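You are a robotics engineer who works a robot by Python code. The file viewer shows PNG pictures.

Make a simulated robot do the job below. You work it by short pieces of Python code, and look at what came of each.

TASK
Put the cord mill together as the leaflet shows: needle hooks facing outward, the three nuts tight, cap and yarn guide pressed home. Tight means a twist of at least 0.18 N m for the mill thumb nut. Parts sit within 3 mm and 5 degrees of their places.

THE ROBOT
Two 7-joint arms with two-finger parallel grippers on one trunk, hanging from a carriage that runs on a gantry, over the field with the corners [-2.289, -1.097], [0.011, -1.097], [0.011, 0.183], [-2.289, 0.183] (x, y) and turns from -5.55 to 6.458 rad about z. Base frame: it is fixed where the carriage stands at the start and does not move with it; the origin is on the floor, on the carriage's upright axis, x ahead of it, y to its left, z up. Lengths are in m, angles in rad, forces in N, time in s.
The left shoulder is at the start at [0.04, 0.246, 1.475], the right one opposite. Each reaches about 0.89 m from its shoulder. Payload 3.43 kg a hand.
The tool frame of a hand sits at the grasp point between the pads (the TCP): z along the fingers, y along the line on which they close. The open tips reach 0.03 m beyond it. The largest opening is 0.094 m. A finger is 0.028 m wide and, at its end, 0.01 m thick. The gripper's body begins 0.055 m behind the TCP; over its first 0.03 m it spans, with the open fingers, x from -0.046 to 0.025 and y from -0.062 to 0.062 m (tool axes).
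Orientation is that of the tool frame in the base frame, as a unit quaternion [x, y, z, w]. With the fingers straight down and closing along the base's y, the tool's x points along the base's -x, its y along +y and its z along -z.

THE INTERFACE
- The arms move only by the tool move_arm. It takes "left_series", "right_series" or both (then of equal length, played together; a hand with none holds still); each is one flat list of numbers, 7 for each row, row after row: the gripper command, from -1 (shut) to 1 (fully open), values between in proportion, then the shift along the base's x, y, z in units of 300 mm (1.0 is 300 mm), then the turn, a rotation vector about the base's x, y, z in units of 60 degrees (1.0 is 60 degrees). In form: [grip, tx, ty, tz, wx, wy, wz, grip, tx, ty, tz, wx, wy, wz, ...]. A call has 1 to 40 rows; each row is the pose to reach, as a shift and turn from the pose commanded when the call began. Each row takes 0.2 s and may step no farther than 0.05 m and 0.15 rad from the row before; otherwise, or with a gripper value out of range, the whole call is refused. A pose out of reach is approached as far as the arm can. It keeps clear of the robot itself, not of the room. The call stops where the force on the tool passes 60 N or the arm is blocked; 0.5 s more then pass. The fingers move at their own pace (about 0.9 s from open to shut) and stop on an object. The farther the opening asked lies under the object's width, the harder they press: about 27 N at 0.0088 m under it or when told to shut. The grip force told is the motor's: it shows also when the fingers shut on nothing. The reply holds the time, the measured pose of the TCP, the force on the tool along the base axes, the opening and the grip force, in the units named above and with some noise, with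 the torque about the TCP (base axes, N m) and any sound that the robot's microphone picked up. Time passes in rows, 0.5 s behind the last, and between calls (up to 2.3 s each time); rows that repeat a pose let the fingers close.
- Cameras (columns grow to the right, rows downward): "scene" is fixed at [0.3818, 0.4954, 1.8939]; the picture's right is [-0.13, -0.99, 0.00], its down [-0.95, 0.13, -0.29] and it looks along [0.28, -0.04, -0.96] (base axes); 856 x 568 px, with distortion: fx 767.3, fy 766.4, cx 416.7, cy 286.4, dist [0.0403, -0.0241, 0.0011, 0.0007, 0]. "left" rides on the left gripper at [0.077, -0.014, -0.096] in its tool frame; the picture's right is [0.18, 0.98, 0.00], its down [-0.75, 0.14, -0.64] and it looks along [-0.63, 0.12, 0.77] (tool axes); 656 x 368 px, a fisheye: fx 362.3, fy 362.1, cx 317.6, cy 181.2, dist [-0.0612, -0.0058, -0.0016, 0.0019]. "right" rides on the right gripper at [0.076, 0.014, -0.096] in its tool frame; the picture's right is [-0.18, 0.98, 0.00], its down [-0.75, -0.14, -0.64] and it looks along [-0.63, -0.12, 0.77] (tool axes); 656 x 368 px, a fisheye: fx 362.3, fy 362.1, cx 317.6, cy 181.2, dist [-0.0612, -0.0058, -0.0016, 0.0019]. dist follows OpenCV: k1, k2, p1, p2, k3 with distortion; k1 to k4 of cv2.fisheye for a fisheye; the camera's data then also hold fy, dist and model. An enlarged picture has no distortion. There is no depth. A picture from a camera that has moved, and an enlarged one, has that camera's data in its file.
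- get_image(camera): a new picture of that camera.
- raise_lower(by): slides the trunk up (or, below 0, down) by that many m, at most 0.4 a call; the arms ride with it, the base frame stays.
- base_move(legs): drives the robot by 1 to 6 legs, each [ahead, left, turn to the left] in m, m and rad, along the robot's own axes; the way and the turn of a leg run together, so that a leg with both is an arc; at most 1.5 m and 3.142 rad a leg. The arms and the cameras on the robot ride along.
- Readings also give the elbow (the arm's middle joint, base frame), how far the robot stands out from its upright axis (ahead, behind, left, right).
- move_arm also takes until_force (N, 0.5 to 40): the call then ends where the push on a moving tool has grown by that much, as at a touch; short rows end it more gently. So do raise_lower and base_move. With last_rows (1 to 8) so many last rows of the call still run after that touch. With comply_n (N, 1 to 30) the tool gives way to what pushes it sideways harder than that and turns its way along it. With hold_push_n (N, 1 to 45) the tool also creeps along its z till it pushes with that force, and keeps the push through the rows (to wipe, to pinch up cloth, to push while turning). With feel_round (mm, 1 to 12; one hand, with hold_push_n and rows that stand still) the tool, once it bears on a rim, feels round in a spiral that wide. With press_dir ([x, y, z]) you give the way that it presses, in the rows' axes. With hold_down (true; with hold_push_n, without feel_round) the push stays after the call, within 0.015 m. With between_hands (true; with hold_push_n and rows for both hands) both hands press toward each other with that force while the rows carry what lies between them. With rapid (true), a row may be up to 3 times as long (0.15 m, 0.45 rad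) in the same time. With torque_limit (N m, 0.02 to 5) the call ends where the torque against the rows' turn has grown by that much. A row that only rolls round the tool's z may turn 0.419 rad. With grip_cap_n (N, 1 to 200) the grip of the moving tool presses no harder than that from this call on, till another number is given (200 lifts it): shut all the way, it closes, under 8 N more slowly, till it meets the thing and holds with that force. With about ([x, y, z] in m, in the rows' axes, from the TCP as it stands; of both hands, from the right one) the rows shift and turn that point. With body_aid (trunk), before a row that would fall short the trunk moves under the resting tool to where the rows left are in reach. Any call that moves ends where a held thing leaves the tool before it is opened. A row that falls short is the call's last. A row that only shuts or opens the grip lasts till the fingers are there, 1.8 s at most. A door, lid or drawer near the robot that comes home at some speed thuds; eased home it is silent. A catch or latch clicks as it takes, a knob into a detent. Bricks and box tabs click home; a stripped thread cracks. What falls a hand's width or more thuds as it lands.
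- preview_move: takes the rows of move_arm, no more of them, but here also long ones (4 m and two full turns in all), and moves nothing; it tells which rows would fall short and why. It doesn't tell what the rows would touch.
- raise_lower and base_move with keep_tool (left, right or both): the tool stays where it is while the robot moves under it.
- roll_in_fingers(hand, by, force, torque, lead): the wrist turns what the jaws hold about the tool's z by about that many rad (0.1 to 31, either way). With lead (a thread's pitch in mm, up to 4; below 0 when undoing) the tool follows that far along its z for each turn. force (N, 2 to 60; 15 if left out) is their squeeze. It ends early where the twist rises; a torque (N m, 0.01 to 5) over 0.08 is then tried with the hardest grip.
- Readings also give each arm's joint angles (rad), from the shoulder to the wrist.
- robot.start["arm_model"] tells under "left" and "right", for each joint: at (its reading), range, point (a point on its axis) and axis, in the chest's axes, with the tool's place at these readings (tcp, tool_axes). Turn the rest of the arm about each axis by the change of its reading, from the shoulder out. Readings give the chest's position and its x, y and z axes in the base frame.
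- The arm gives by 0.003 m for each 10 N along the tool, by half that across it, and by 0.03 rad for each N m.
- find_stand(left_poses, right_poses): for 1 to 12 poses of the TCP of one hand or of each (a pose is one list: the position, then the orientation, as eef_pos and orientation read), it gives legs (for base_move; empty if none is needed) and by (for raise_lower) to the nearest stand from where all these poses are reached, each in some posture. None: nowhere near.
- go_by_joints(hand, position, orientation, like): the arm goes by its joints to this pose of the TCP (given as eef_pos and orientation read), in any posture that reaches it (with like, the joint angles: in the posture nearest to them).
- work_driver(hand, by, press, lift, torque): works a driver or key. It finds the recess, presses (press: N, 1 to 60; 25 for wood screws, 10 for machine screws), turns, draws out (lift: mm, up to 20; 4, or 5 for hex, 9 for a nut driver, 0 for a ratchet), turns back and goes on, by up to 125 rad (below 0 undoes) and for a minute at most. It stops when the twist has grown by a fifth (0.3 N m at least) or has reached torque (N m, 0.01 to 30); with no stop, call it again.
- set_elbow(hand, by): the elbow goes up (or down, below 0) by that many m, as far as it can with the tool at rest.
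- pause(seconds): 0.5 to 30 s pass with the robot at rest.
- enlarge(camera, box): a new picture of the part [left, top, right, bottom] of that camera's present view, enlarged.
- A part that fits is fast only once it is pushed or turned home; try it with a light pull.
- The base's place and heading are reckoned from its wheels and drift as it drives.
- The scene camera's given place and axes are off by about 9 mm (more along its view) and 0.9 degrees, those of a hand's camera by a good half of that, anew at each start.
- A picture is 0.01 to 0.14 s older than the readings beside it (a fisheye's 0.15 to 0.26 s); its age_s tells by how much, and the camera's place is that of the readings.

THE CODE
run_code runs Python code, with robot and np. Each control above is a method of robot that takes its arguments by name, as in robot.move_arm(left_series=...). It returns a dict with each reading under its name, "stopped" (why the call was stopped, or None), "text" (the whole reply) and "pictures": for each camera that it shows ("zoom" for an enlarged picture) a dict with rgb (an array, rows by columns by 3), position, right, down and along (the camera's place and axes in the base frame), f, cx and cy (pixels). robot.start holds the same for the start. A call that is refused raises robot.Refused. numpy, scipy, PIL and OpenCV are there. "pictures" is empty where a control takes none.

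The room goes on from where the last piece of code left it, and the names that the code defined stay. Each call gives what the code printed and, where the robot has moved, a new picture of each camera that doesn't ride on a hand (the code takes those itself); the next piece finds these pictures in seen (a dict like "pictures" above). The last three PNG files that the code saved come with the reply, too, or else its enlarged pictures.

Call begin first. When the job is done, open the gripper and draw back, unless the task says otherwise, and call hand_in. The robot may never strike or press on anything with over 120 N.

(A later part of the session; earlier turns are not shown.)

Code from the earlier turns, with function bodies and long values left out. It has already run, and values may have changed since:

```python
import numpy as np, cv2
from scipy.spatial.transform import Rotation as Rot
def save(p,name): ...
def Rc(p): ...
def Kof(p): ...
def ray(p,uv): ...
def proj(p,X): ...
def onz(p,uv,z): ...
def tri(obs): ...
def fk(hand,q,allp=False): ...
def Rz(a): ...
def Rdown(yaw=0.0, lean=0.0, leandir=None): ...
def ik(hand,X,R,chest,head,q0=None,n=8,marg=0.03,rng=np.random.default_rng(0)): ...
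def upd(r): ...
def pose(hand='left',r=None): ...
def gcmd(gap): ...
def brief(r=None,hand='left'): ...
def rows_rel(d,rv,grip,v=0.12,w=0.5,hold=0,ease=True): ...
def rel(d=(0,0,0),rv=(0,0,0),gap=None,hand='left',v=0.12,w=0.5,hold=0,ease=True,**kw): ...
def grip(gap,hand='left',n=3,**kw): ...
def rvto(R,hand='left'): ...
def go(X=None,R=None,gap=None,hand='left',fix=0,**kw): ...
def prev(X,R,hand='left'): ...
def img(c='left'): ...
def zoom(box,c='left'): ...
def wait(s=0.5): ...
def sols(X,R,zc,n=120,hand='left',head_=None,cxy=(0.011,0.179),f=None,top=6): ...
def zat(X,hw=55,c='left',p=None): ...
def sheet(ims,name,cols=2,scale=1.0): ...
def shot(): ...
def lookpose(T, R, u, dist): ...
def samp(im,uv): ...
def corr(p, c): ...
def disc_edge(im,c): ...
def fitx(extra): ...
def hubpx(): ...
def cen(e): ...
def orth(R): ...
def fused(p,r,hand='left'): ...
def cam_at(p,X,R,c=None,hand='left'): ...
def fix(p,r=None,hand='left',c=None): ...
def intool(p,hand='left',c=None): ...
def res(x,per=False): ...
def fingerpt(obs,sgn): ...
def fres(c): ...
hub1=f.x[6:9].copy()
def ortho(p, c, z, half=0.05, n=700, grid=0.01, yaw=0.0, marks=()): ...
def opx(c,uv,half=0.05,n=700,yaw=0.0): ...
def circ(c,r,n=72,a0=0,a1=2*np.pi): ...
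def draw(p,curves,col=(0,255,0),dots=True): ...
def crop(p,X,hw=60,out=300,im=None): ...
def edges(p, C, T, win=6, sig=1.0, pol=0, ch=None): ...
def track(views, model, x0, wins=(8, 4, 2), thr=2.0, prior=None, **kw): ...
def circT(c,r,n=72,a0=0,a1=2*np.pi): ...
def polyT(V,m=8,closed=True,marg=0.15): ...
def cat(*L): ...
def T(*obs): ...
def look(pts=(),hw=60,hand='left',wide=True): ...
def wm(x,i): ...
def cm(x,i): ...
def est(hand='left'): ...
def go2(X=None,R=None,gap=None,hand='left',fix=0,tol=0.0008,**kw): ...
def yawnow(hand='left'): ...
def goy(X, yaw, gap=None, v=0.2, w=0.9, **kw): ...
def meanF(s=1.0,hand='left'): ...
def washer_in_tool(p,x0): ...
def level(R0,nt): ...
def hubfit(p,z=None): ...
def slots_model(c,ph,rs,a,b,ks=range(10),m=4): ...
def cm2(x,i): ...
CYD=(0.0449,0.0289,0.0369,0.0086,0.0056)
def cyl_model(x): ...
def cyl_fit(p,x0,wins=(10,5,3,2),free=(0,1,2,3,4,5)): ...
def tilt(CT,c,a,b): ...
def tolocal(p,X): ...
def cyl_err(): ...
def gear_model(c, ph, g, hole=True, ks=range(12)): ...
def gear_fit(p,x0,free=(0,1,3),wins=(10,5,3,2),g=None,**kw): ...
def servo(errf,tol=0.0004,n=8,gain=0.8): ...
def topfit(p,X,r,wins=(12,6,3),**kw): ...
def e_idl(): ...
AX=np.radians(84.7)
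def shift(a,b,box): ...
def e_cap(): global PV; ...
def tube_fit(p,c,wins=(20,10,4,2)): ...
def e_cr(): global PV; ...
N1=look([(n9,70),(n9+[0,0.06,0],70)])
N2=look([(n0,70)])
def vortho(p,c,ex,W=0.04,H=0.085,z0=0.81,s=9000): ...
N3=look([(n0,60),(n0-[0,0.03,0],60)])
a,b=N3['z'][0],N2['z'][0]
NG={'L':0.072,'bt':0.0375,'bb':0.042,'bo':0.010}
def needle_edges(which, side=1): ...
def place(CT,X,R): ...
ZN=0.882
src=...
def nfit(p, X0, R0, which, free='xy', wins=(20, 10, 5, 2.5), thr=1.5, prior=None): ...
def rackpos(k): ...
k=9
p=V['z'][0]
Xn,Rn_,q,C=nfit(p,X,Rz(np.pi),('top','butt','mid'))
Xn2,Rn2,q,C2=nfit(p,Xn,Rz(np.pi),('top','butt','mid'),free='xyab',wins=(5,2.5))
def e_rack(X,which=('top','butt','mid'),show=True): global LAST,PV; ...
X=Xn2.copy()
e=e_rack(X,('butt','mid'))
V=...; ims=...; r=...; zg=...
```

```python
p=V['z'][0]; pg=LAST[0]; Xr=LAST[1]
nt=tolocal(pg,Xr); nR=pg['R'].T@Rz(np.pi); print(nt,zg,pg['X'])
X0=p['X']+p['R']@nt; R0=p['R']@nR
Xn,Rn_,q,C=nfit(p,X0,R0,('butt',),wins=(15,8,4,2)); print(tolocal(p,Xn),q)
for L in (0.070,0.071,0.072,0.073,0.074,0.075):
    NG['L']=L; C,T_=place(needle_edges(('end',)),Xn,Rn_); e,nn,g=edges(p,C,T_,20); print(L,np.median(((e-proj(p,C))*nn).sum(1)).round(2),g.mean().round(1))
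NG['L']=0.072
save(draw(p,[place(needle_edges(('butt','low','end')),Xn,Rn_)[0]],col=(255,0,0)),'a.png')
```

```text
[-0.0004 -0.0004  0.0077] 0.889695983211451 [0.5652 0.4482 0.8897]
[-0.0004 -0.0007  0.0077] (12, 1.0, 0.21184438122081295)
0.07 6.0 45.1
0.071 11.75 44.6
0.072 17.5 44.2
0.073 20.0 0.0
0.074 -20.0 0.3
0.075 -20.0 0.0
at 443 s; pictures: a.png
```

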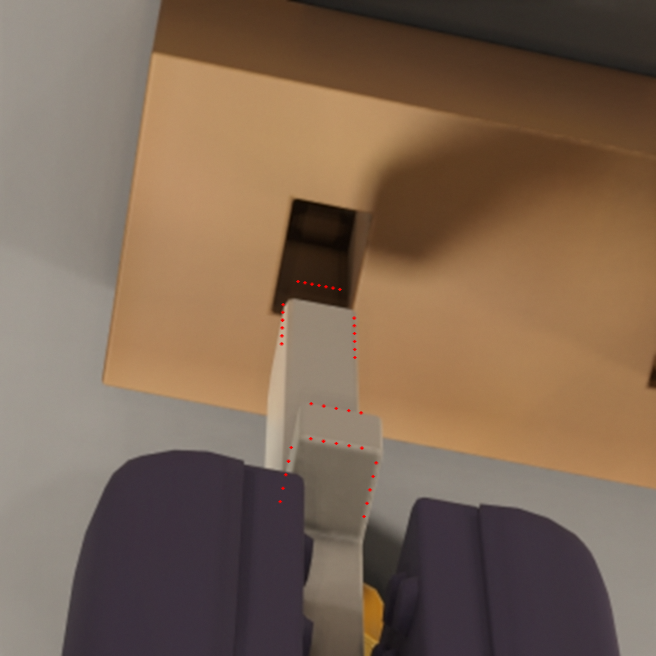

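```python
Rr_=Rdown(0.55,0.55,0.55); Xr_=np.array([0.42,-0.07,pose('right')[0][2]])
t=prev(Xr_,Rr_,'right'); print(t)
if 'every row' in t: r=go(Xr_,Rr_,hand='right',v=0.12); print(brief(hand='right'))
r=rel([0,0,0.085]); print(brief())
ph0=AX+np.radians(36)*0
def slotpos(j,c=hub1,ph=None): 
    a=(AX if ph is None else ph)+j*np.pi/5; return np.array([c[0]+0.0369*np.cos(a),c[1]+0.0369*np.sin(a),0.872]),a
sp,a=slotpos(1); yw=a-np.pi; print(sp,np.degrees(yw))
r=go2([0.66,0.30,1.02],Rdown(yw/2),v=0.15); print(brief())
r=go2([sp[0],sp[1],1.0],Rdown(yw),v=0.15); print(brief())
r=go2([sp[0],sp[1],0.965],Rdown(yw),v=0.08,fix=1); print(brief())
pr=img('right'); Xm=pose()[0]-[0,0,0.045]; u=proj(pr,Xm); print(u)
zr_=zoom([u[0]-50,u[1]-50,u[0]+50,u[1]+50],'right')
V=look([(sp,100)]); sheet([pr,zr_,V['w'],V['z'][0]],'a.png')
```

```text
every row is in reach
t447.5 X[ 0.4196 -0.0702  1.0653] yaw31.7 z[ 0.444  0.278 -0.852] F[0.0, -0.1, -0.4] T[-0.01, -0.01, -0.01] gap0.0939 gf0.0 q[ 1.14  0.16 -1.33  1.53 -1.14 -0.34  1.3 ] el[ 0.04 -0.26  1.26] ch1.3942 | right joints allow a turn about the tool's z of: [1.92, -5.061] / stops so far: 2
t448.8 X[0.5646 0.4472 1.004 ] yaw0.1 z[ 0.006 -0.006 -1.   ] F[0.0, 0.2, 0.1] T[-0.02, -0.01, 0.01] gap0.0044 gf26.6 q[ 1.07  1.99 -1.73  2.   -0.91 -0.06  2.38] el[0.39 0.6  1.44] ch1.3955 | left joints allow a turn about the tool's z of: [5.585, -0.524] / stops so far: 2
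[0.7308 0.1922 0.872 ] -59.300000000000004
t450.3 X[0.6584 0.2992 1.0207] yaw-29.2 z[-0.003  0.005 -1.   ] F[0.2, 0.3, 0.0] T[0.04, 0.01, -0.01] gap0.0044 gf26.9 q[ 1.09  1.55 -1.43  1.72 -1.24 -0.06  2.06] el[0.5  0.51 1.38] ch1.3955 | left joints allow a turn about the tool's z of: [5.061, -0.873] / stops so far: 2
t451.9 X[0.7311 0.1944 0.999 ] yaw-59.6 z[ 0.  0. -1.] F[0.2, -0.2, 0.5] T[-0.01, 0.01, 0.04] gap0.0044 gf27.0 q[ 1.23  1.17 -1.49  1.25 -1.31 -0.05  1.45] el[0.55 0.4  1.34] ch1.3914 | left joints allow a turn about the tool's z of: [4.538, -1.571] / stops so far: 2
t453.4 X[0.7312 0.1937 0.9655] yaw-59.2 z[ 0.  0. -1.] F[-0.3, -1.0, -0.8] T[0.04, -0.01, 0.0] gap0.0044 gf27.5 q[ 1.17  1.13 -1.5   1.2  -1.24 -0.05  1.44] el[0.54 0.39 1.33] ch1.3914 | left joints allow a turn about the tool's z of: [4.712, -1.571] / stops so far: 2
[390.0111 164.9166]
at 454 s; pictures: scene, a.png
```

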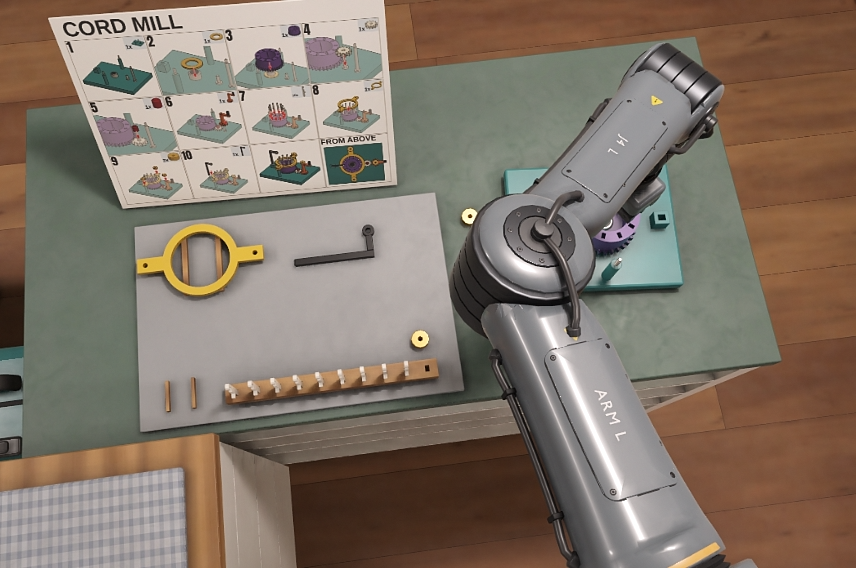

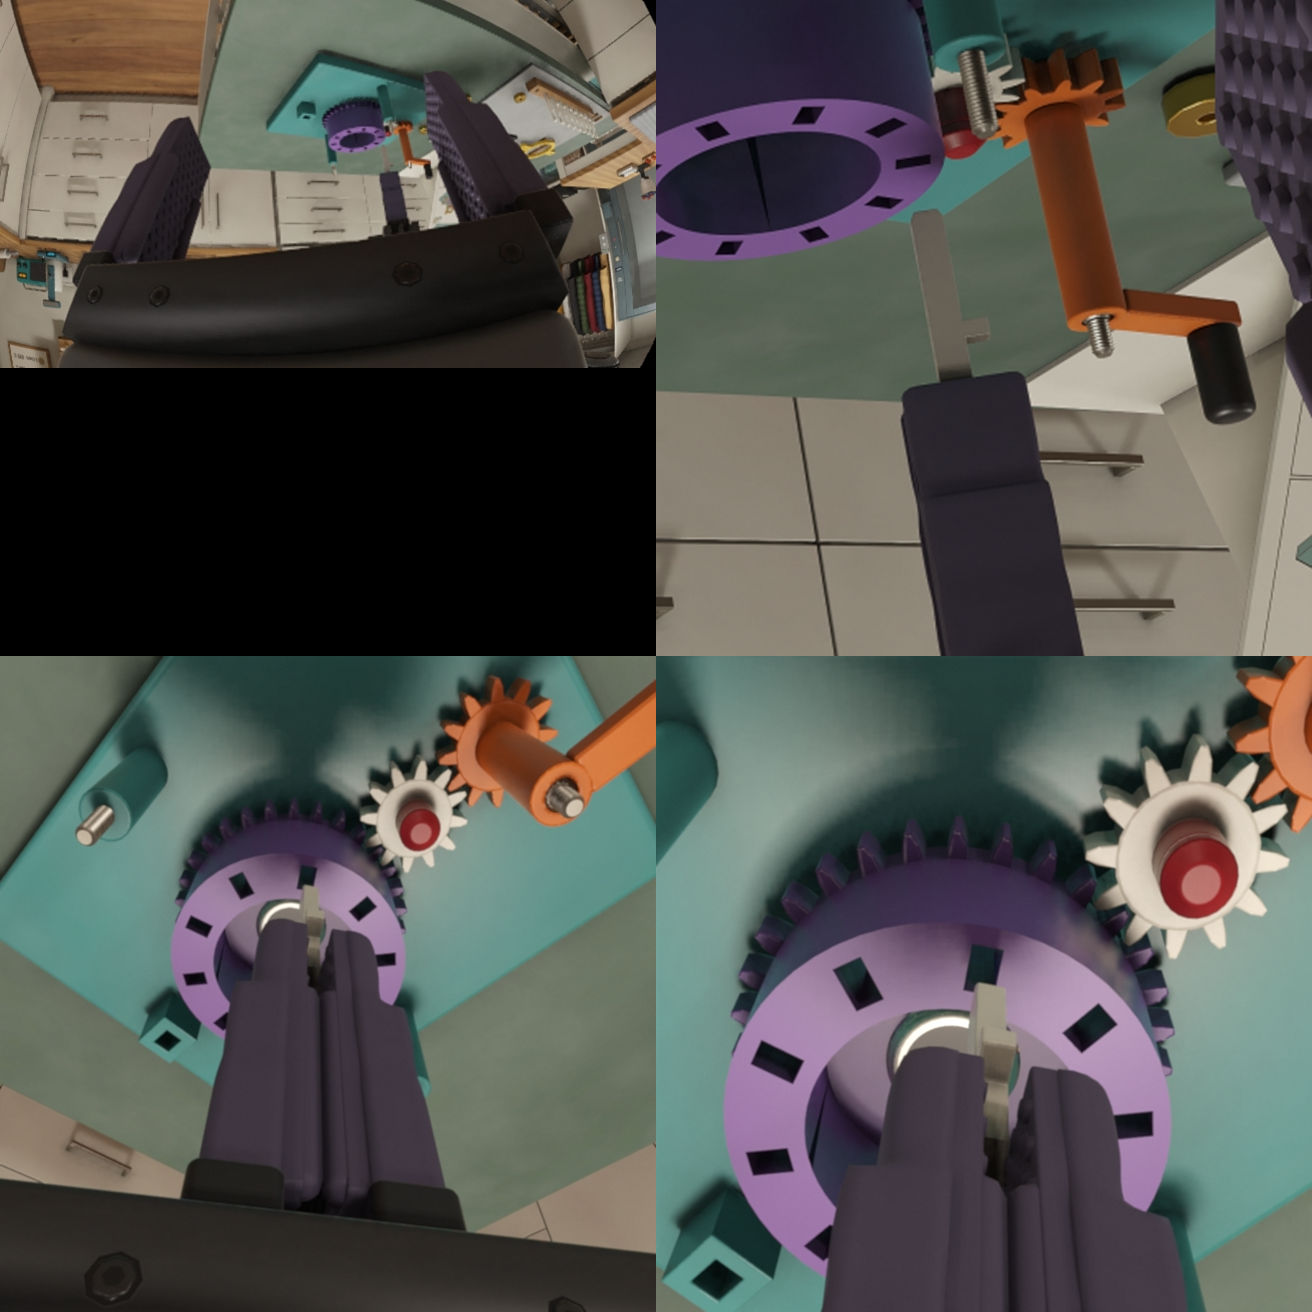

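```python
z2=zoom([u[0]-22,u[1]-26,u[0]+22,u[1]+18],'right')
Xl,Rl=est(); ex=Rl[:2,0]; cN=Xl+Rl@np.array([0,-0.0025,0.05])
save(vortho(z2,cN,ex,W=0.05,H=0.075,z0=0.875,s=12000),'a.png'); print(Xl)
```

```text
[0.7311 0.1926 0.9654]
at 454 s; pictures: a.png
```

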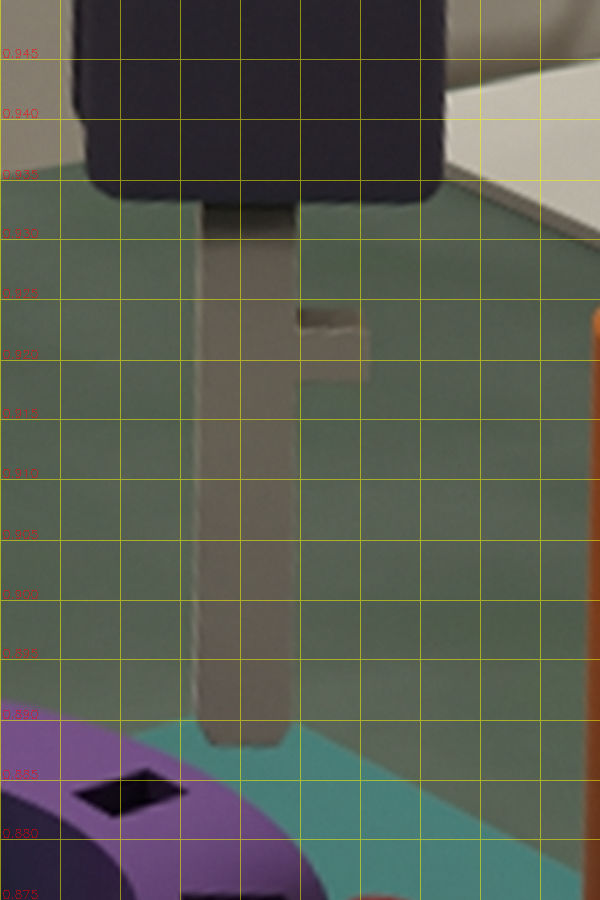

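```python
src = r'''
NG['L']=0.069; ZC=0.872
def hits(o,Pts,X,R,lo,hi):
    a=(o-X)@R; b=(Pts-X)@R; d=b-a; d[np.abs(d)<1e-9]=1e-9
    t1=(np.array(lo)-a)/d; t2=(np.array(hi)-a)/d
    tn=np.minimum(t1,t2).max(1); tf=np.maximum(t1,t2).min(1)
    return (tn<tf)&(tf>0)&(tn<0.999)
def finger_boxes(p,gap,m=0.001):
    B=[]
    for lo,hi in (([-0.015-m,gap/2-m,-0.002],[0.015+m,gap/2+0.010+m,0.03+m]),([-0.018,gap/2-m,-0.06],[0.018,gap/2+0.021,0.004])):
        B.append((p['X'],p['R'],lo,hi)); B.append((p['X'],p['R'],[lo[0],-hi[1],lo[2]],[hi[0],-lo[1],hi[2]]))
    B.append((p['X'],p['R'],[-0.05,-0.08,-0.09],[0.028,0.08,-0.052]))
    return B
def needle_boxes(X,R,m=0.0007):
    return [(X,R,[-0.004-m,-0.0025-m,-0.071],[0.004+m,0.0025+m,m]),(X,R,[0,-0.0025-m,-0.0405-m],[0.010+m,0.0025+m,-0.036+m])]
FILLED=set(); CYL=np.r_[hub1[:2],ZC,AX]
def cyl_pts(x,ks):
    c=np.array(x[:3]); return cat(circT(c,CYD[0],90),circT(c,CYD[1],60),slots_model(c,x[3],*CYD[2:],ks=ks,m=6)) if len(ks) else cat(circT(c,CYD[0],90),circT(c,CYD[1],60))
def cyl_track(p,boxes,x0,wins=(12,6,3,2),pri=0.05):
    ks=[k for k in range(10) if k not in FILLED]; B=list(boxes)
    for k in FILLED:
        a=x0[3]+k*np.pi/5; B+=needle_boxes(np.r_[x0[:2]+0.0369*np.array([np.cos(a),np.sin(a)]),ZC+0.0405],Rz(a),m=0.001)
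    x=np.array(x0,float)
    for ws in (wins[:2],wins[2:]):
        C,_=cyl_pts(x,ks); vis=np.ones(len(C),bool)
        for b in B: vis&=~hits(p['position'],C,*b)
        def m(y,i):
            C,T=cyl_pts(y,ks); return C[vis],T[vis]
        x,q=track([p],m,x,wins=ws,thr=1.5,prior=np.array([1,1,0.003,pri]))
    return x,q,m(x,0)[0]
def held_fit(nt,nR):
    V=look([(est()[0]+est()[1]@(nt+[0.005,0,0.052]),40)],wide=False); p=V['z'][0]
    Xn,Rn_,q,C=nfit(p,p['X']+p['R']@nt,p['R']@nR,('butt','low','end'),free='xy',wins=(15,8,4))
    Xn,Rn_,q,C=nfit(p,Xn,Rn_,('butt','low','end'),free='xyab',wins=(6,3,2),prior=np.array([1,1,0.01,0.02]))
    return tolocal(p,Xn),p['R'].T@Rn_,q,draw(p,[C],col=(255,0,0))
def slot_err(j,nt,nR,pri=0.05,show=True):
    global CYL,PV
    sp,a=slotpos(j,CYL,CYL[3]); V=look([(sp*0.6+np.r_[CYL[:2],ZC]*0.4,115)],wide=False); p=V['z'][0]
    Xn=p['X']+p['R']@nt; Rn_=p['R']@nR
    x,q,C=cyl_track(p,finger_boxes(p,0.0044)+needle_boxes(Xn,Rn_),CYL,pri=pri); PV=draw(p,[C])
    sp,a=slotpos(j,x,x[3]); foot=Xn+Rn_@[0,0,-0.071]; e=Rz(a).T@(np.r_[sp[:2],x[2]]-foot)
    dy=(a-np.arctan2(Rn_[1,0],Rn_[0,0])+np.pi)%(2*np.pi)-np.pi; tl=Rz(a).T@Rn_[:,2]
    if q[1]>0.8 and q[0]>40: CYL=np.r_[CYL[:2]*0.7+x[:2]*0.3,ZC,x[3]]
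    if show: print('  slot',j,'err r,t,z',(e*1000).round(2),'yaw %.1f'%np.degrees(dy),'tilt',tl[:2].round(3),'ph %.2f'%np.degrees(x[3]-AX),q[0],round(q[1],2))
    return e,dy,a,Rn_,q
'''
open('h16.py','w').write(src); exec(src)
import time; t0=time.time()
nt,nR,q,im=held_fit(nt,nR); print(nt,nR[:,2],q)
e,dy,a,Rn_,q=slot_err(1,nt,nR); print(time.time()-t0)
sheet([im,PV],'a.png')
```

```text
[-0.0008 -0.0002  0.0077] [-0.0102  0.0008 -0.9999] (27, 0.8709677419354839, 0.2602107146364925)
  slot 1 err r,t,z [ -0.49   0.46 -14.16] yaw -0.5 tilt [-0.011 -0.   ] ph -0.36 185 1.0
6.899604320526123
at 455 s; pictures: scene, a.png
```

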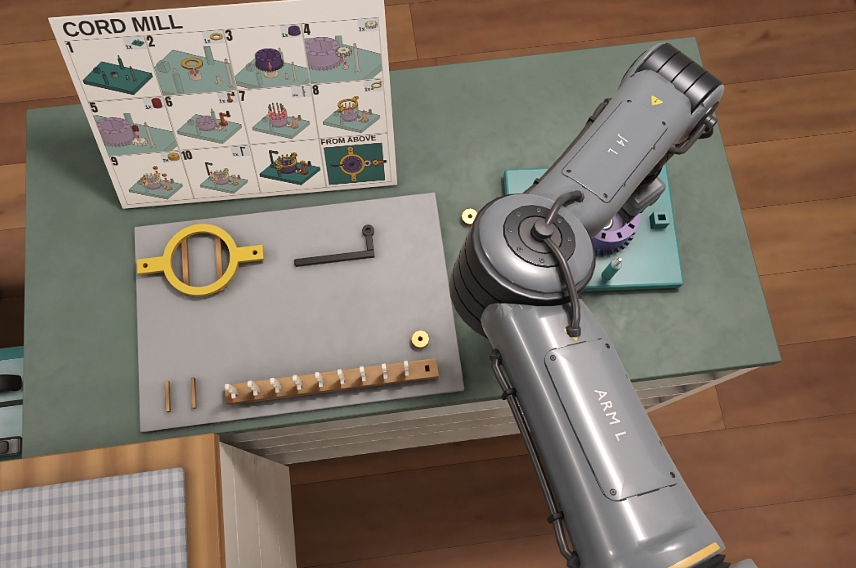

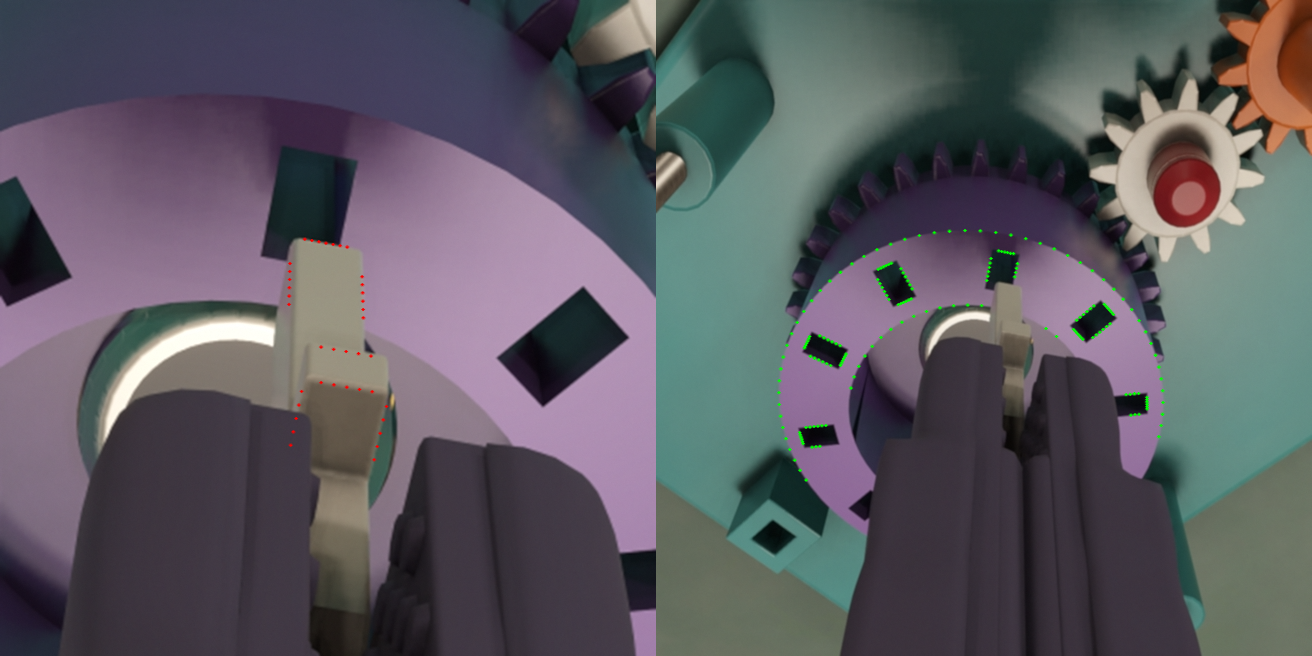

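```python
src = r'''
def align(j,nt,nR,h,tt=0.00018,tr=0.0005,n=12,pri=0.05):
    for i in range(n):
        e,dy,a,Rn_,q=slot_err(j,nt,nR,pri)
        if q[1]<0.7 or q[0]<30: print('bad fit'); return False,e
        tl=np.cross(Rn_[:,2],[0,0,1]); rv=np.zeros(3)
        if i<2 and (np.linalg.norm(tl)>0.007 or abs(dy)>0.012): rv=tl*0.8+np.array([0,0,dy*0.8])
        dz=e[2]+h
        if abs(e[1])<tt and abs(e[0])<tr and not rv.any() and dz<0.002: return True,e
        d=Rz(a)@np.array([e[0]*(0.7 if abs(e[0])>0.0003 else 0),e[1]*(0.8 if abs(e[1])>0.0007 else 0.6),0])
        if abs(dz)>0.002: d[2]=dz
        foot=est()[1]@(nt+nR@[0,0,-0.071]); d=d-np.cross(rv,foot)
        r=rel(d,rv,hold=1,v=0.04)
        if r['stopped']: print(r['stopped']); return False,e
    return False,e
'''
open('h17.py','w').write(src); exec(src)
ok,e=align(1,nt,nR,0.006); print(ok)
if ok:
    z0=est()[0][2]
    r=upd(robot.raise_lower(by=e[2]-0.0325,until_force=2.5)); print(brief())
    print('sank',z0-est()[0][2]+e[2],meanF())
V=look([(slotpos(1)[0],50)]); sheet([PV,V['z'][0]],'a.png')
```

```text
slot 1 err r,t,z [ -0.48   0.47 -14.17] yaw -0.5 tilt [-0.011 -0.   ] ph -0.36 185 1.0
  slot 1 err r,t,z [ 0.02  1.39 -6.08] yaw 0.0 tilt [0.001 0.001] ph -0.38 173 0.99
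  slot 1 err r,t,z [ 0.15  0.02 -6.04] yaw 0.0 tilt [0.001 0.001] ph -0.41 173 0.99
True
t460.9 X[0.7299 0.1929 0.9206] yaw-59.6 z[ 0.007 -0.008 -1.   ] F[-0.1, 0.8, -0.3] T[-0.02, 0.04, 0.02] gap0.0044 gf27.3 q[ 1.15  1.13 -1.5   1.2  -1.21 -0.05  1.43] el[0.55 0.39 1.29] ch1.3576 STOP:the force on the tool changed by as much as was asked; the commanded pose is now the measured one | stops so far: 2 / stopped: the force on the tool changed by as much as was asked; the commanded pose is now the measured one
sank 0.029723648225565724 (array([ 0.8, -0.7, -0.3]), array([-0.02,  0.01,  0.  ]))
at 462 s; pictures: scene, a.png
```

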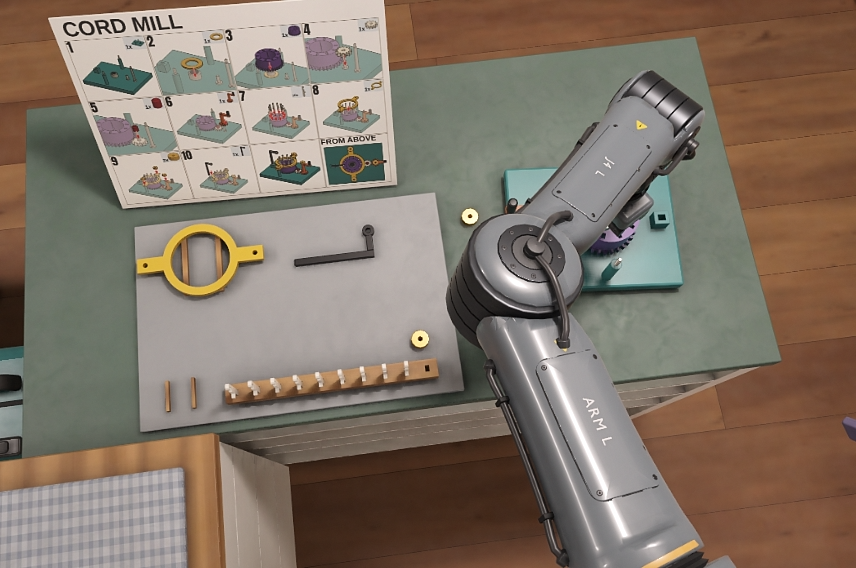

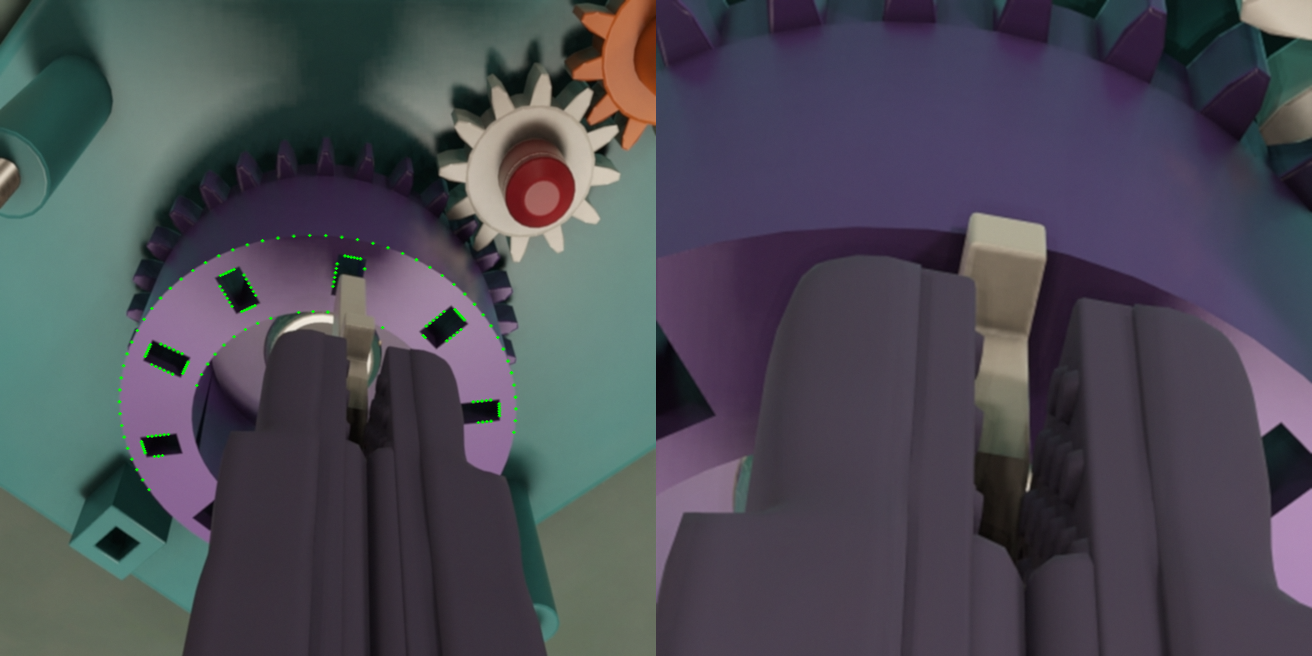

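```python
r=grip(0.0095,n=3); print(brief())
r=upd(robot.raise_lower(by=0.04,until_force=3)); print(brief())
FILLED.add(1)
src = r'''
def check_seat(j):
    sp,a=slotpos(j,CYL,CYL[3]); V=look([(sp+[0,0,0.01],45)],wide=False); p=V['z'][0]
    X,R,q,C=nfit(p,np.r_[sp[:2],ZC+0.0405],Rz(a),('butt','mid'),free='yz',wins=(15,8,4,2)); print('  seated top z %.4f'%X[2],q[:2]); return draw(p,[C],col=(255,0,0))
def pick_needle(k):
    global PV
    X=rackpos(k)
    X0=est()[0]
    if X0[2]<0.975: r=rel([0,0,0.98-X0[2]])
    y0=yawnow()
    r=goy([0.64,0.36,0.985],max(y0/2,y0+2.0) if y0<-2.0 else y0/2,gap=0.018,v=0.25,w=1.0)
    r=goy([X[0],X[1],0.955],0.0,v=0.25,w=1.0)
    if r['stopped']: print(brief()); return None
    q=r['left_joint angles']
    if q[0]<0.7: r=upd(robot.set_elbow(hand='left',by=-0.04)); print('  elbow lowered',brief())
    r=go2([X[0],X[1],0.917],Rdown(0),v=0.08,fix=1); print(' ',brief())
    for i in range(8):
        e=e_rack(X); 
        if LAST[2][0]<35 or LAST[2][1]<0.45 or np.abs(e).max()>0.004: print('poor fit'); return None
        X=LAST[1]
        if abs(e[1])<0.00045 and abs(e[0])<0.0012: break
        rel([e[0]*0.7,e[1]*0.7,0],hold=1)
    r=upd(robot.raise_lower(by=0.889-est()[0][2],until_force=3))
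    if r['stopped']: print(brief()); return None
    e=e_rack(X,('butt','mid'))
    if abs(e[1])>0.0008:
        rel([0,e[1]*0.7,0],hold=1); e=e_rack(X,('butt','mid'))
        if abs(e[1])>0.001: print('off centre'); return None
    pg,Xr,_=LAST; nt=tolocal(pg,Xr); nR=pg['R'].T@Rz(np.pi)
    r=grip(0.0,n=4)
    if not 0.003<r['left_finger_gap']<0.0056: print('odd grip',brief()); return None
    r=upd(robot.raise_lower(by=0.02,until_force=4))
    if r['stopped']: print(brief()); return None
    r=upd(robot.raise_lower(by=0.014))
    nt,nR,q,im=held_fit(nt,nR); print('  held',nt,nR[:,2].round(3),q[:2]); PV=im
    if q[0]<18: print('not seen in hand'); return None
    return nt,nR
def yaw_for(j):
    y=AX+j*np.pi/5-np.pi
    while y>0.4: y-=2*np.pi
    return y
def put_needle(j,nt,nR,yw=None):
    sp,a=slotpos(j,CYL,CYL[3]); yw=yaw_for(j) if yw is None else yw
    r=rel([0,0,1.02-est()[0][2]],v=0.2)
    r=goy([0.67,0.34,1.025],max(yw/2,-2.0),v=0.25,w=1.0)
    r=goy([sp[0],sp[1],1.02],yw,v=0.2,w=1.0)
    if r['stopped'] or 'out of reach' in r['text']: print(brief()); return False
    return put2(j,nt,nR)
def put2(j,nt,nR):
    sp,a=slotpos(j,CYL,CYL[3])
    R=Rz(a)@nR.T; foot=nt+nR@[0,0,-0.071]
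    r=go2(sp+[0,0,0.06]-R@foot,R,v=0.1,fix=1); r=go2(sp+[0,0,0.016]-R@foot,R,v=0.08); print(' ',brief())
    if r['stopped'] or 'out of reach' in r['text']: return False
    nt,nR,q,im=held_fit(nt,nR); print('  held',nt,nR[:,2].round(3),q[:2])
    for tr_ in range(3):
        ok,e=align(j,nt,nR,0.006)
        if not ok: return False
        z0=est()[0][2]
        r=upd(robot.raise_lower(by=e[2]-0.0325,until_force=2.5)); s=z0-est()[0][2]+e[2]; print('  sank %.4f'%s,r['stopped'] and r['stopped'][:30])
        if s>0.0275: break
        if s>0.004: print('stuck part way',brief()); return False
        r=upd(robot.raise_lower(by=0.006)); nt,nR,q,im=held_fit(nt,nR); print('  held',nt,nR[:,2].round(3),q[:2])
    else: return False
    r=grip(0.0095,n=3)
    r=upd(robot.raise_lower(by=0.04,until_force=3)); FILLED.add(j)
    if r['stopped']: print(brief()); return False
    return True
'''
open('h18.py','w').write(src); exec(src)
im=check_seat(1)
h=pick_needle(8); ims=[im,PV]
if h:
    ok=put_needle(2,*h); print(ok); ims.append(PV)
    if ok: ims.append(check_seat(2))
sheet(ims,'a.png'); print(brief())
```

```text
t463.5 X[0.7298 0.1928 0.9205] yaw-59.6 z[ 0.007 -0.008 -1.   ] F[0.4, 0.4, -0.4] T[0.01, 0.01, 0.0] gap0.0089 gf0.0 q[ 1.15  1.13 -1.5   1.2  -1.21 -0.05  1.43] el[0.55 0.39 1.29] ch1.3576 | left joints allow a turn about the tool's z of: [4.712, -1.571] / stops so far: 2
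t466.7 X[0.7293 0.1925 0.9606] yaw-59.6 z[ 0.007 -0.008 -1.   ] F[-0.4, 0.9, 0.3] T[-0.01, 0.0, -0.02] gap0.0089 gf0.1 q[ 1.15  1.13 -1.5   1.19 -1.2  -0.05  1.43] el[0.55 0.39 1.33] ch1.3992 | stops so far: 2
  seated top z 0.9147 (20, 0.7)
  t472.5 X[0.564  0.4779 0.9154] yaw-0.1 z[-0.    -0.002 -1.   ] F[0.7, 0.5, 0.0] T[-0.02, 0.04, 0.01] gap0.0178 gf0.0 q[ 0.88  1.81 -1.89  1.79 -0.57 -0.04  2.35] el[0.44 0.57 1.42] ch1.3989 | left joints allow a turn about the tool's z of: [5.411, -0.698] / stops so far: 2
  rack err [ 1.69 -0.13] (50, 0.78) [0.5666 0.4774 0.882 ]
  rack err [ 1.53 -0.07] (50, 0.78) [0.5665 0.4775 0.882 ]
  rack err [-0.3   0.09] (48, 0.8125) [0.5667 0.477  0.882 ]
  rack err [ 0.2  -0.72] (28, 0.6428571428571429) [0.5659 0.4773 0.882 ]
  held [-0.0003 -0.0002  0.0075] [-0.003 -0.001 -1.   ] (25, 0.7931034482758621)
  t489.4 X[0.714  0.1758 0.9666] yaw-23.9 z[ 0.003 -0.005 -1.   ] F[-0.1, 0.3, 0.1] T[0.02, 0.0, -0.01] gap0.0047 gf26.1 q[ 1.04  1.1  -1.34  1.22 -1.26 -0.13  2.07] el[0.54 0.38 1.32] ch1.409 | left joints allow a turn about the tool's z of: [5.411, -0.873] / stops so far: 2
  held [-0.0004 -0.0001  0.0075] [-0.005  0.    -1.   ] (29, 0.9090909090909091)
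  slot 2 err r,t,z [ -0.88   0.11 -16.1 ] yaw -0.2 tilt [-0.    -0.004] ph -0.48 152 1.0
  slot 2 err r,t,z [ 0.28 -0.55 -5.96] yaw -0.2 tilt [ 0.    -0.004] ph -0.51 134 1.0
  slot 2 err r,t,z [-0.01  0.5  -5.03] yaw -0.2 tilt [-0.001 -0.004] ph -0.54 139 0.98
  slot 2 err r,t,z [ 0.29 -0.49 -4.96] yaw -0.2 tilt [-0.    -0.004] ph -0.41 133 1.0
  slot 2 err r,t,z [ 0.24 -0.46 -4.96] yaw -0.2 tilt [-0.001 -0.004] ph -0.40 131 1.0
  slot 2 err r,t,z [-0.04  0.54 -4.87] yaw -0.2 tilt [-0.    -0.004] ph -0.44 139 0.99
  slot 2 err r,t,z [-0.02  0.49 -4.93] yaw -0.2 tilt [-0.    -0.004] ph -0.43 139 0.97
  slot 2 err r,t,z [ 0.28 -0.52 -5.83] yaw -0.2 tilt [ 0.    -0.005] ph -0.46 135 1.0
  slot 2 err r,t,z [-0.04  0.46 -5.8 ] yaw -0.2 tilt [ 0.    -0.004] ph -0.46 141 0.99
  slot 2 err r,t,z [-0.72 -0.26 -5.21] yaw -0.2 tilt [ 0.    -0.005] ph -0.47 127 0.99
  slot 2 err r,t,z [ 0.25 -0.13 -5.15] yaw -0.2 tilt [ 0.    -0.004] ph -0.43 134 0.99
  sank 0.0021 the force on the tool changed 
  held [-0.0004 -0.0002  0.0075] [-0.004 -0.002 -1.   ] (31, 0.8)
  slot 2 err r,t,z [-0.15 -0.4  -4.05] yaw -0.2 tilt [-0.001 -0.001] ph -0.47 128 1.0
  slot 2 err r,t,z [-0.16 -0.4  -3.97] yaw -0.2 tilt [-0.001 -0.001] ph -0.46 128 0.99
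  slot 2 err r,t,z [ 0.54  0.84 -5.94] yaw -0.2 tilt [ 0.001 -0.002] ph -0.55 143 0.99
  slot 2 err r,t,z [-0.18 -0.49 -5.81] yaw -0.2 tilt [ 0.001 -0.002] ph -0.44 130 1.0
  slot 2 err r,t,z [-0.48  0.64 -5.83] yaw -0.2 tilt [ 0.001 -0.002] ph -0.52 138 0.99
  slot 2 err r,t,z [-0.17 -0.47 -5.84] yaw -0.2 tilt [-0.    -0.002] ph -0.55 131 1.0
  slot 2 err r,t,z [ 0.23  0.03 -6.25] yaw -0.2 tilt [ 0.001 -0.002] ph -0.48 135 0.99
  sank 0.0020 the force on the tool changed 
  held [-0.0004 -0.0003  0.0075] [-0.004 -0.002 -1.   ] (28, 0.78125)
  slot 2 err r,t,z [ 0.69  0.11 -3.98] yaw -0.3 tilt [ 0.001 -0.003] ph -0.58 135 0.99
  slot 2 err r,t,z [-0.28 -0.17 -6.06] yaw -0.3 tilt [ 0.    -0.002] ph -0.60 131 1.0
  sank 0.0300 the force on the tool changed 
True
  seated top z 0.9127 (15, 0.7333333333333333)
t522.9 X[0.7153 0.1755 0.9614] yaw-23.9 z[ 0.003 -0.005 -1.   ] F[0.0, 0.6, -0.1] T[-0.01, 0.0, 0.01] gap0.0088 gf0.0 q[ 1.06  1.09 -1.39  1.21 -1.23 -0.12  2.07] el[0.54 0.39 1.33] ch1.4087 | stops so far: 2
at 523 s; pictures: scene, a.png
```

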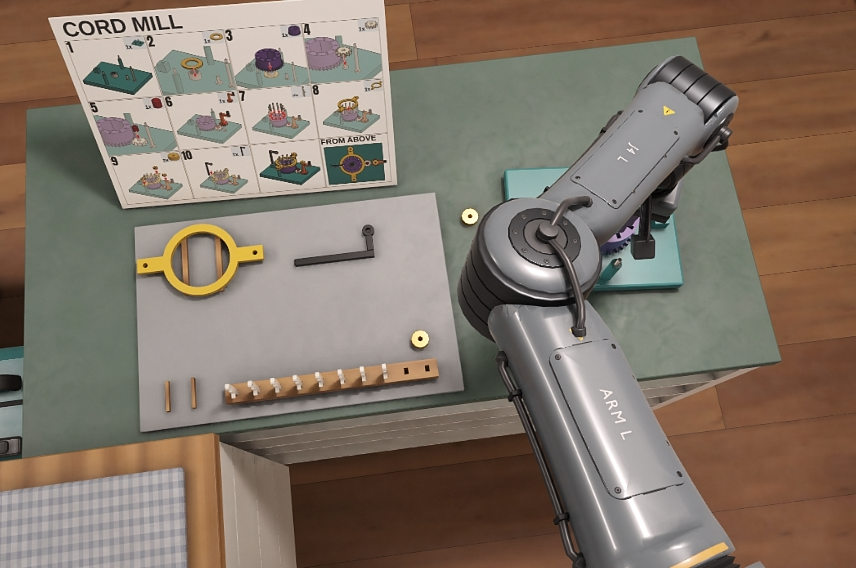

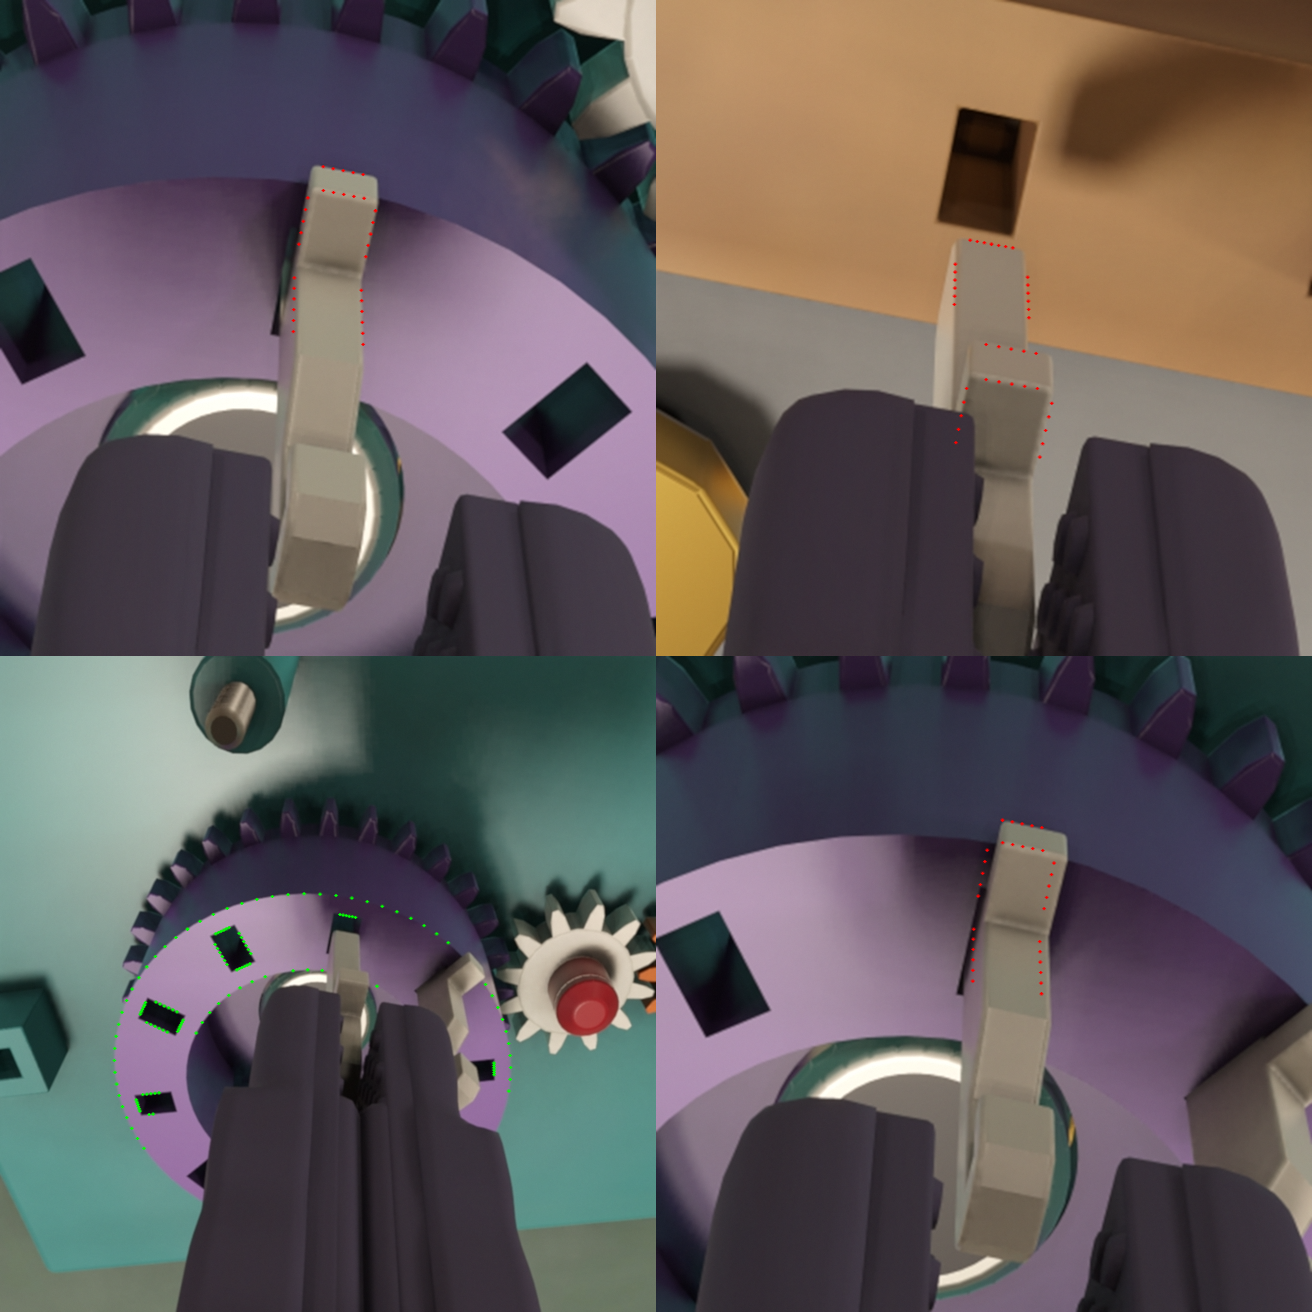

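```python
s=open('h18.py').read().replace("by=e[2]-0.0325,until_force=2.5","by=e[2]-0.0315,until_force=6").replace("ok,e=align(j,nt,nR,0.006)","ok,e=align(j,nt,nR,0.006,tt=0.0003,tr=0.00055,n=14)")
open('h18.py','w').write(s); exec(s)
ims=[]
for k,j in ((7,3),(6,0)):
    print('needle',k,'slot',j)
    h=pick_needle(k)
    if not h: ims.append(PV); break
    ok=put_needle(j,*h); print(ok); ims.append(PV)
    if not ok: break
    ims.append(check_seat(j))
sheet(ims,'a.png'); print(brief())
```

```text
needle 7 slot 3
  t528.7 X[0.5666 0.5066 0.9174] yaw0.3 z[-0.002 -0.002 -1.   ] F[0.5, -0.4, 0.2] T[0.01, 0.02, 0.03] gap0.0176 gf0.1 q[ 0.7   1.8  -1.82  1.73 -0.46  0.03  2.34] el[0.45 0.57 1.44] ch1.4068 | left joints allow a turn about the tool's z of: [5.411, -0.698] / stops so far: 2
  rack err [-0.5   0.34] (50, 0.64) [0.5662 0.5069 0.882 ]
  rack err [-0.42  0.11] (27, 0.5555555555555556) [0.5661 0.5072 0.882 ]
  held [ 0.0001 -0.0004  0.0064] [-0.011 -0.003 -1.   ] (25, 0.8275862068965517)
  t543.5 X[0.7118 0.1533 0.966 ] yaw12.3 z[ 0.016 -0.002 -1.   ] F[0.3, 0.2, 0.2] T[-0.02, 0.02, 0.01] gap0.0043 gf26.9 q[ 0.99  1.03 -1.24  1.18 -1.28 -0.21  2.7 ] el[0.54 0.37 1.32] ch1.4139 | left joints allow a turn about the tool's z of: [6.109, -0.349] / stops so far: 2
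  held [ 0.0005 -0.0004  0.0064] [-0.002 -0.004 -1.   ] (27, 0.8064516129032258)
  slot 3 err r,t,z [ -0.1   -1.17 -15.92] yaw -1.4 tilt [ 0.015 -0.001] ph -2.15 141 0.99
  slot 3 err r,t,z [ 0.56 -0.37 -5.97] yaw -0.2 tilt [ 0.    -0.004] ph -2.04 128 0.98
  slot 3 err r,t,z [ 0.47 -0.41 -5.88] yaw -0.2 tilt [ 0.    -0.004] ph -2.02 127 0.96
  slot 3 err r,t,z [-0.53 -0.02 -6.01] yaw -0.2 tilt [-0.    -0.003] ph -2.08 122 0.98
  sank 0.0283 the force on the tool changed 
True
  seated top z 0.9117 (19, 0.6842105263157895)
needle 6 slot 0
  elbow lowered t561.8 X[0.5649 0.536  0.954 ] yaw-0.1 z[-0.006  0.004 -1.   ] F[0.2, -0.6, 1.6] T[0.02, -0.04, -0.01] gap0.0177 gf0.0 q[ 1.24  1.95 -2.13  1.72 -0.69  0.01  2.15] el[0.4  0.6  1.44] ch1.4239 | stops so far: 2
  t563.5 X[0.5663 0.5377 0.9178] yaw0.2 z[ 0.002  0.002 -1.   ] F[-0.2, -1.3, -0.2] T[0.01, 0.01, 0.01] gap0.0177 gf0.1 q[ 1.24  1.83 -2.29  1.62 -0.53  0.03  2.2 ] el[0.42 0.59 1.43] ch1.4267 | left joints allow a turn about the tool's z of: [5.411, -0.873] / stops so far: 2
  rack err [-0.64 -0.24] (45, 0.6666666666666666) [0.566  0.5373 0.882 ]
  rack err [-0.59 -0.75] (30, 0.43333333333333335) [0.566  0.5367 0.882 ]
  held [ 0.0002 -0.0001  0.0066] [-0.009  0.002 -1.   ] (22, 0.9230769230769231)
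  t579.3 X[0.7521 0.1973 0.9643] yaw-96.8 z[ 0.004 -0.002 -1.   ] F[0.1, 0.3, 0.0] T[-0.02, -0.01, 0.01] gap0.0044 gf27.1 q[ 1.22  1.03 -1.71  1.01 -1.09  0.07  0.74] el[0.55 0.36 1.36] ch1.4326 | left joints allow a turn about the tool's z of: [4.014, -2.443] / stops so far: 2
  held [ 0.0003 -0.0005  0.0066] [-0.008 -0.005 -1.   ] (23, 1.0)
  slot 0 err r,t,z [  0.57  -2.11 -15.04] yaw -0.6 tilt [-0.007  0.01 ] ph -2.38 106 0.99
  slot 0 err r,t,z [ 1.13 -0.16 -5.93] yaw -0.1 tilt [0.003 0.002] ph -2.46 94 1.0
  slot 0 err r,t,z [ 0.09  0.81 -5.93] yaw -0.1 tilt [0.002 0.   ] ph -2.46 90 1.0
  slot 0 err r,t,z [ 0.22  0.65 -5.98] yaw -0.1 tilt [0.002 0.001] ph -2.45 91 1.0
  slot 0 err r,t,z [ 0.87  0.27 -5.92] yaw -0.1 tilt [0.002 0.001] ph -2.40 96 1.0
  slot 0 err r,t,z [-0.27 -0.86 -6.06] yaw -0.2 tilt [0.002 0.001] ph -2.53 81 1.0
  slot 0 err r,t,z [-0.11  0.25 -5.96] yaw -0.1 tilt [0.001 0.001] ph -2.49 88 1.0
  sank 0.0294 the force on the tool changed 
True
  seated top z 0.9137 (18, 0.9444444444444444)
t594.6 X[0.7548 0.1979 0.9605] yaw-97.4 z[-0.005 -0.01  -1.   ] F[0.2, 0.2, 0.1] T[0.02, 0.02, -0.02] gap0.0089 gf0.0 q[ 1.22  1.01 -1.75  0.96 -1.07  0.12  0.72] el[0.55 0.35 1.36] ch1.4364 | stops so far: 2
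at 595 s; pictures: scene, a.png
```

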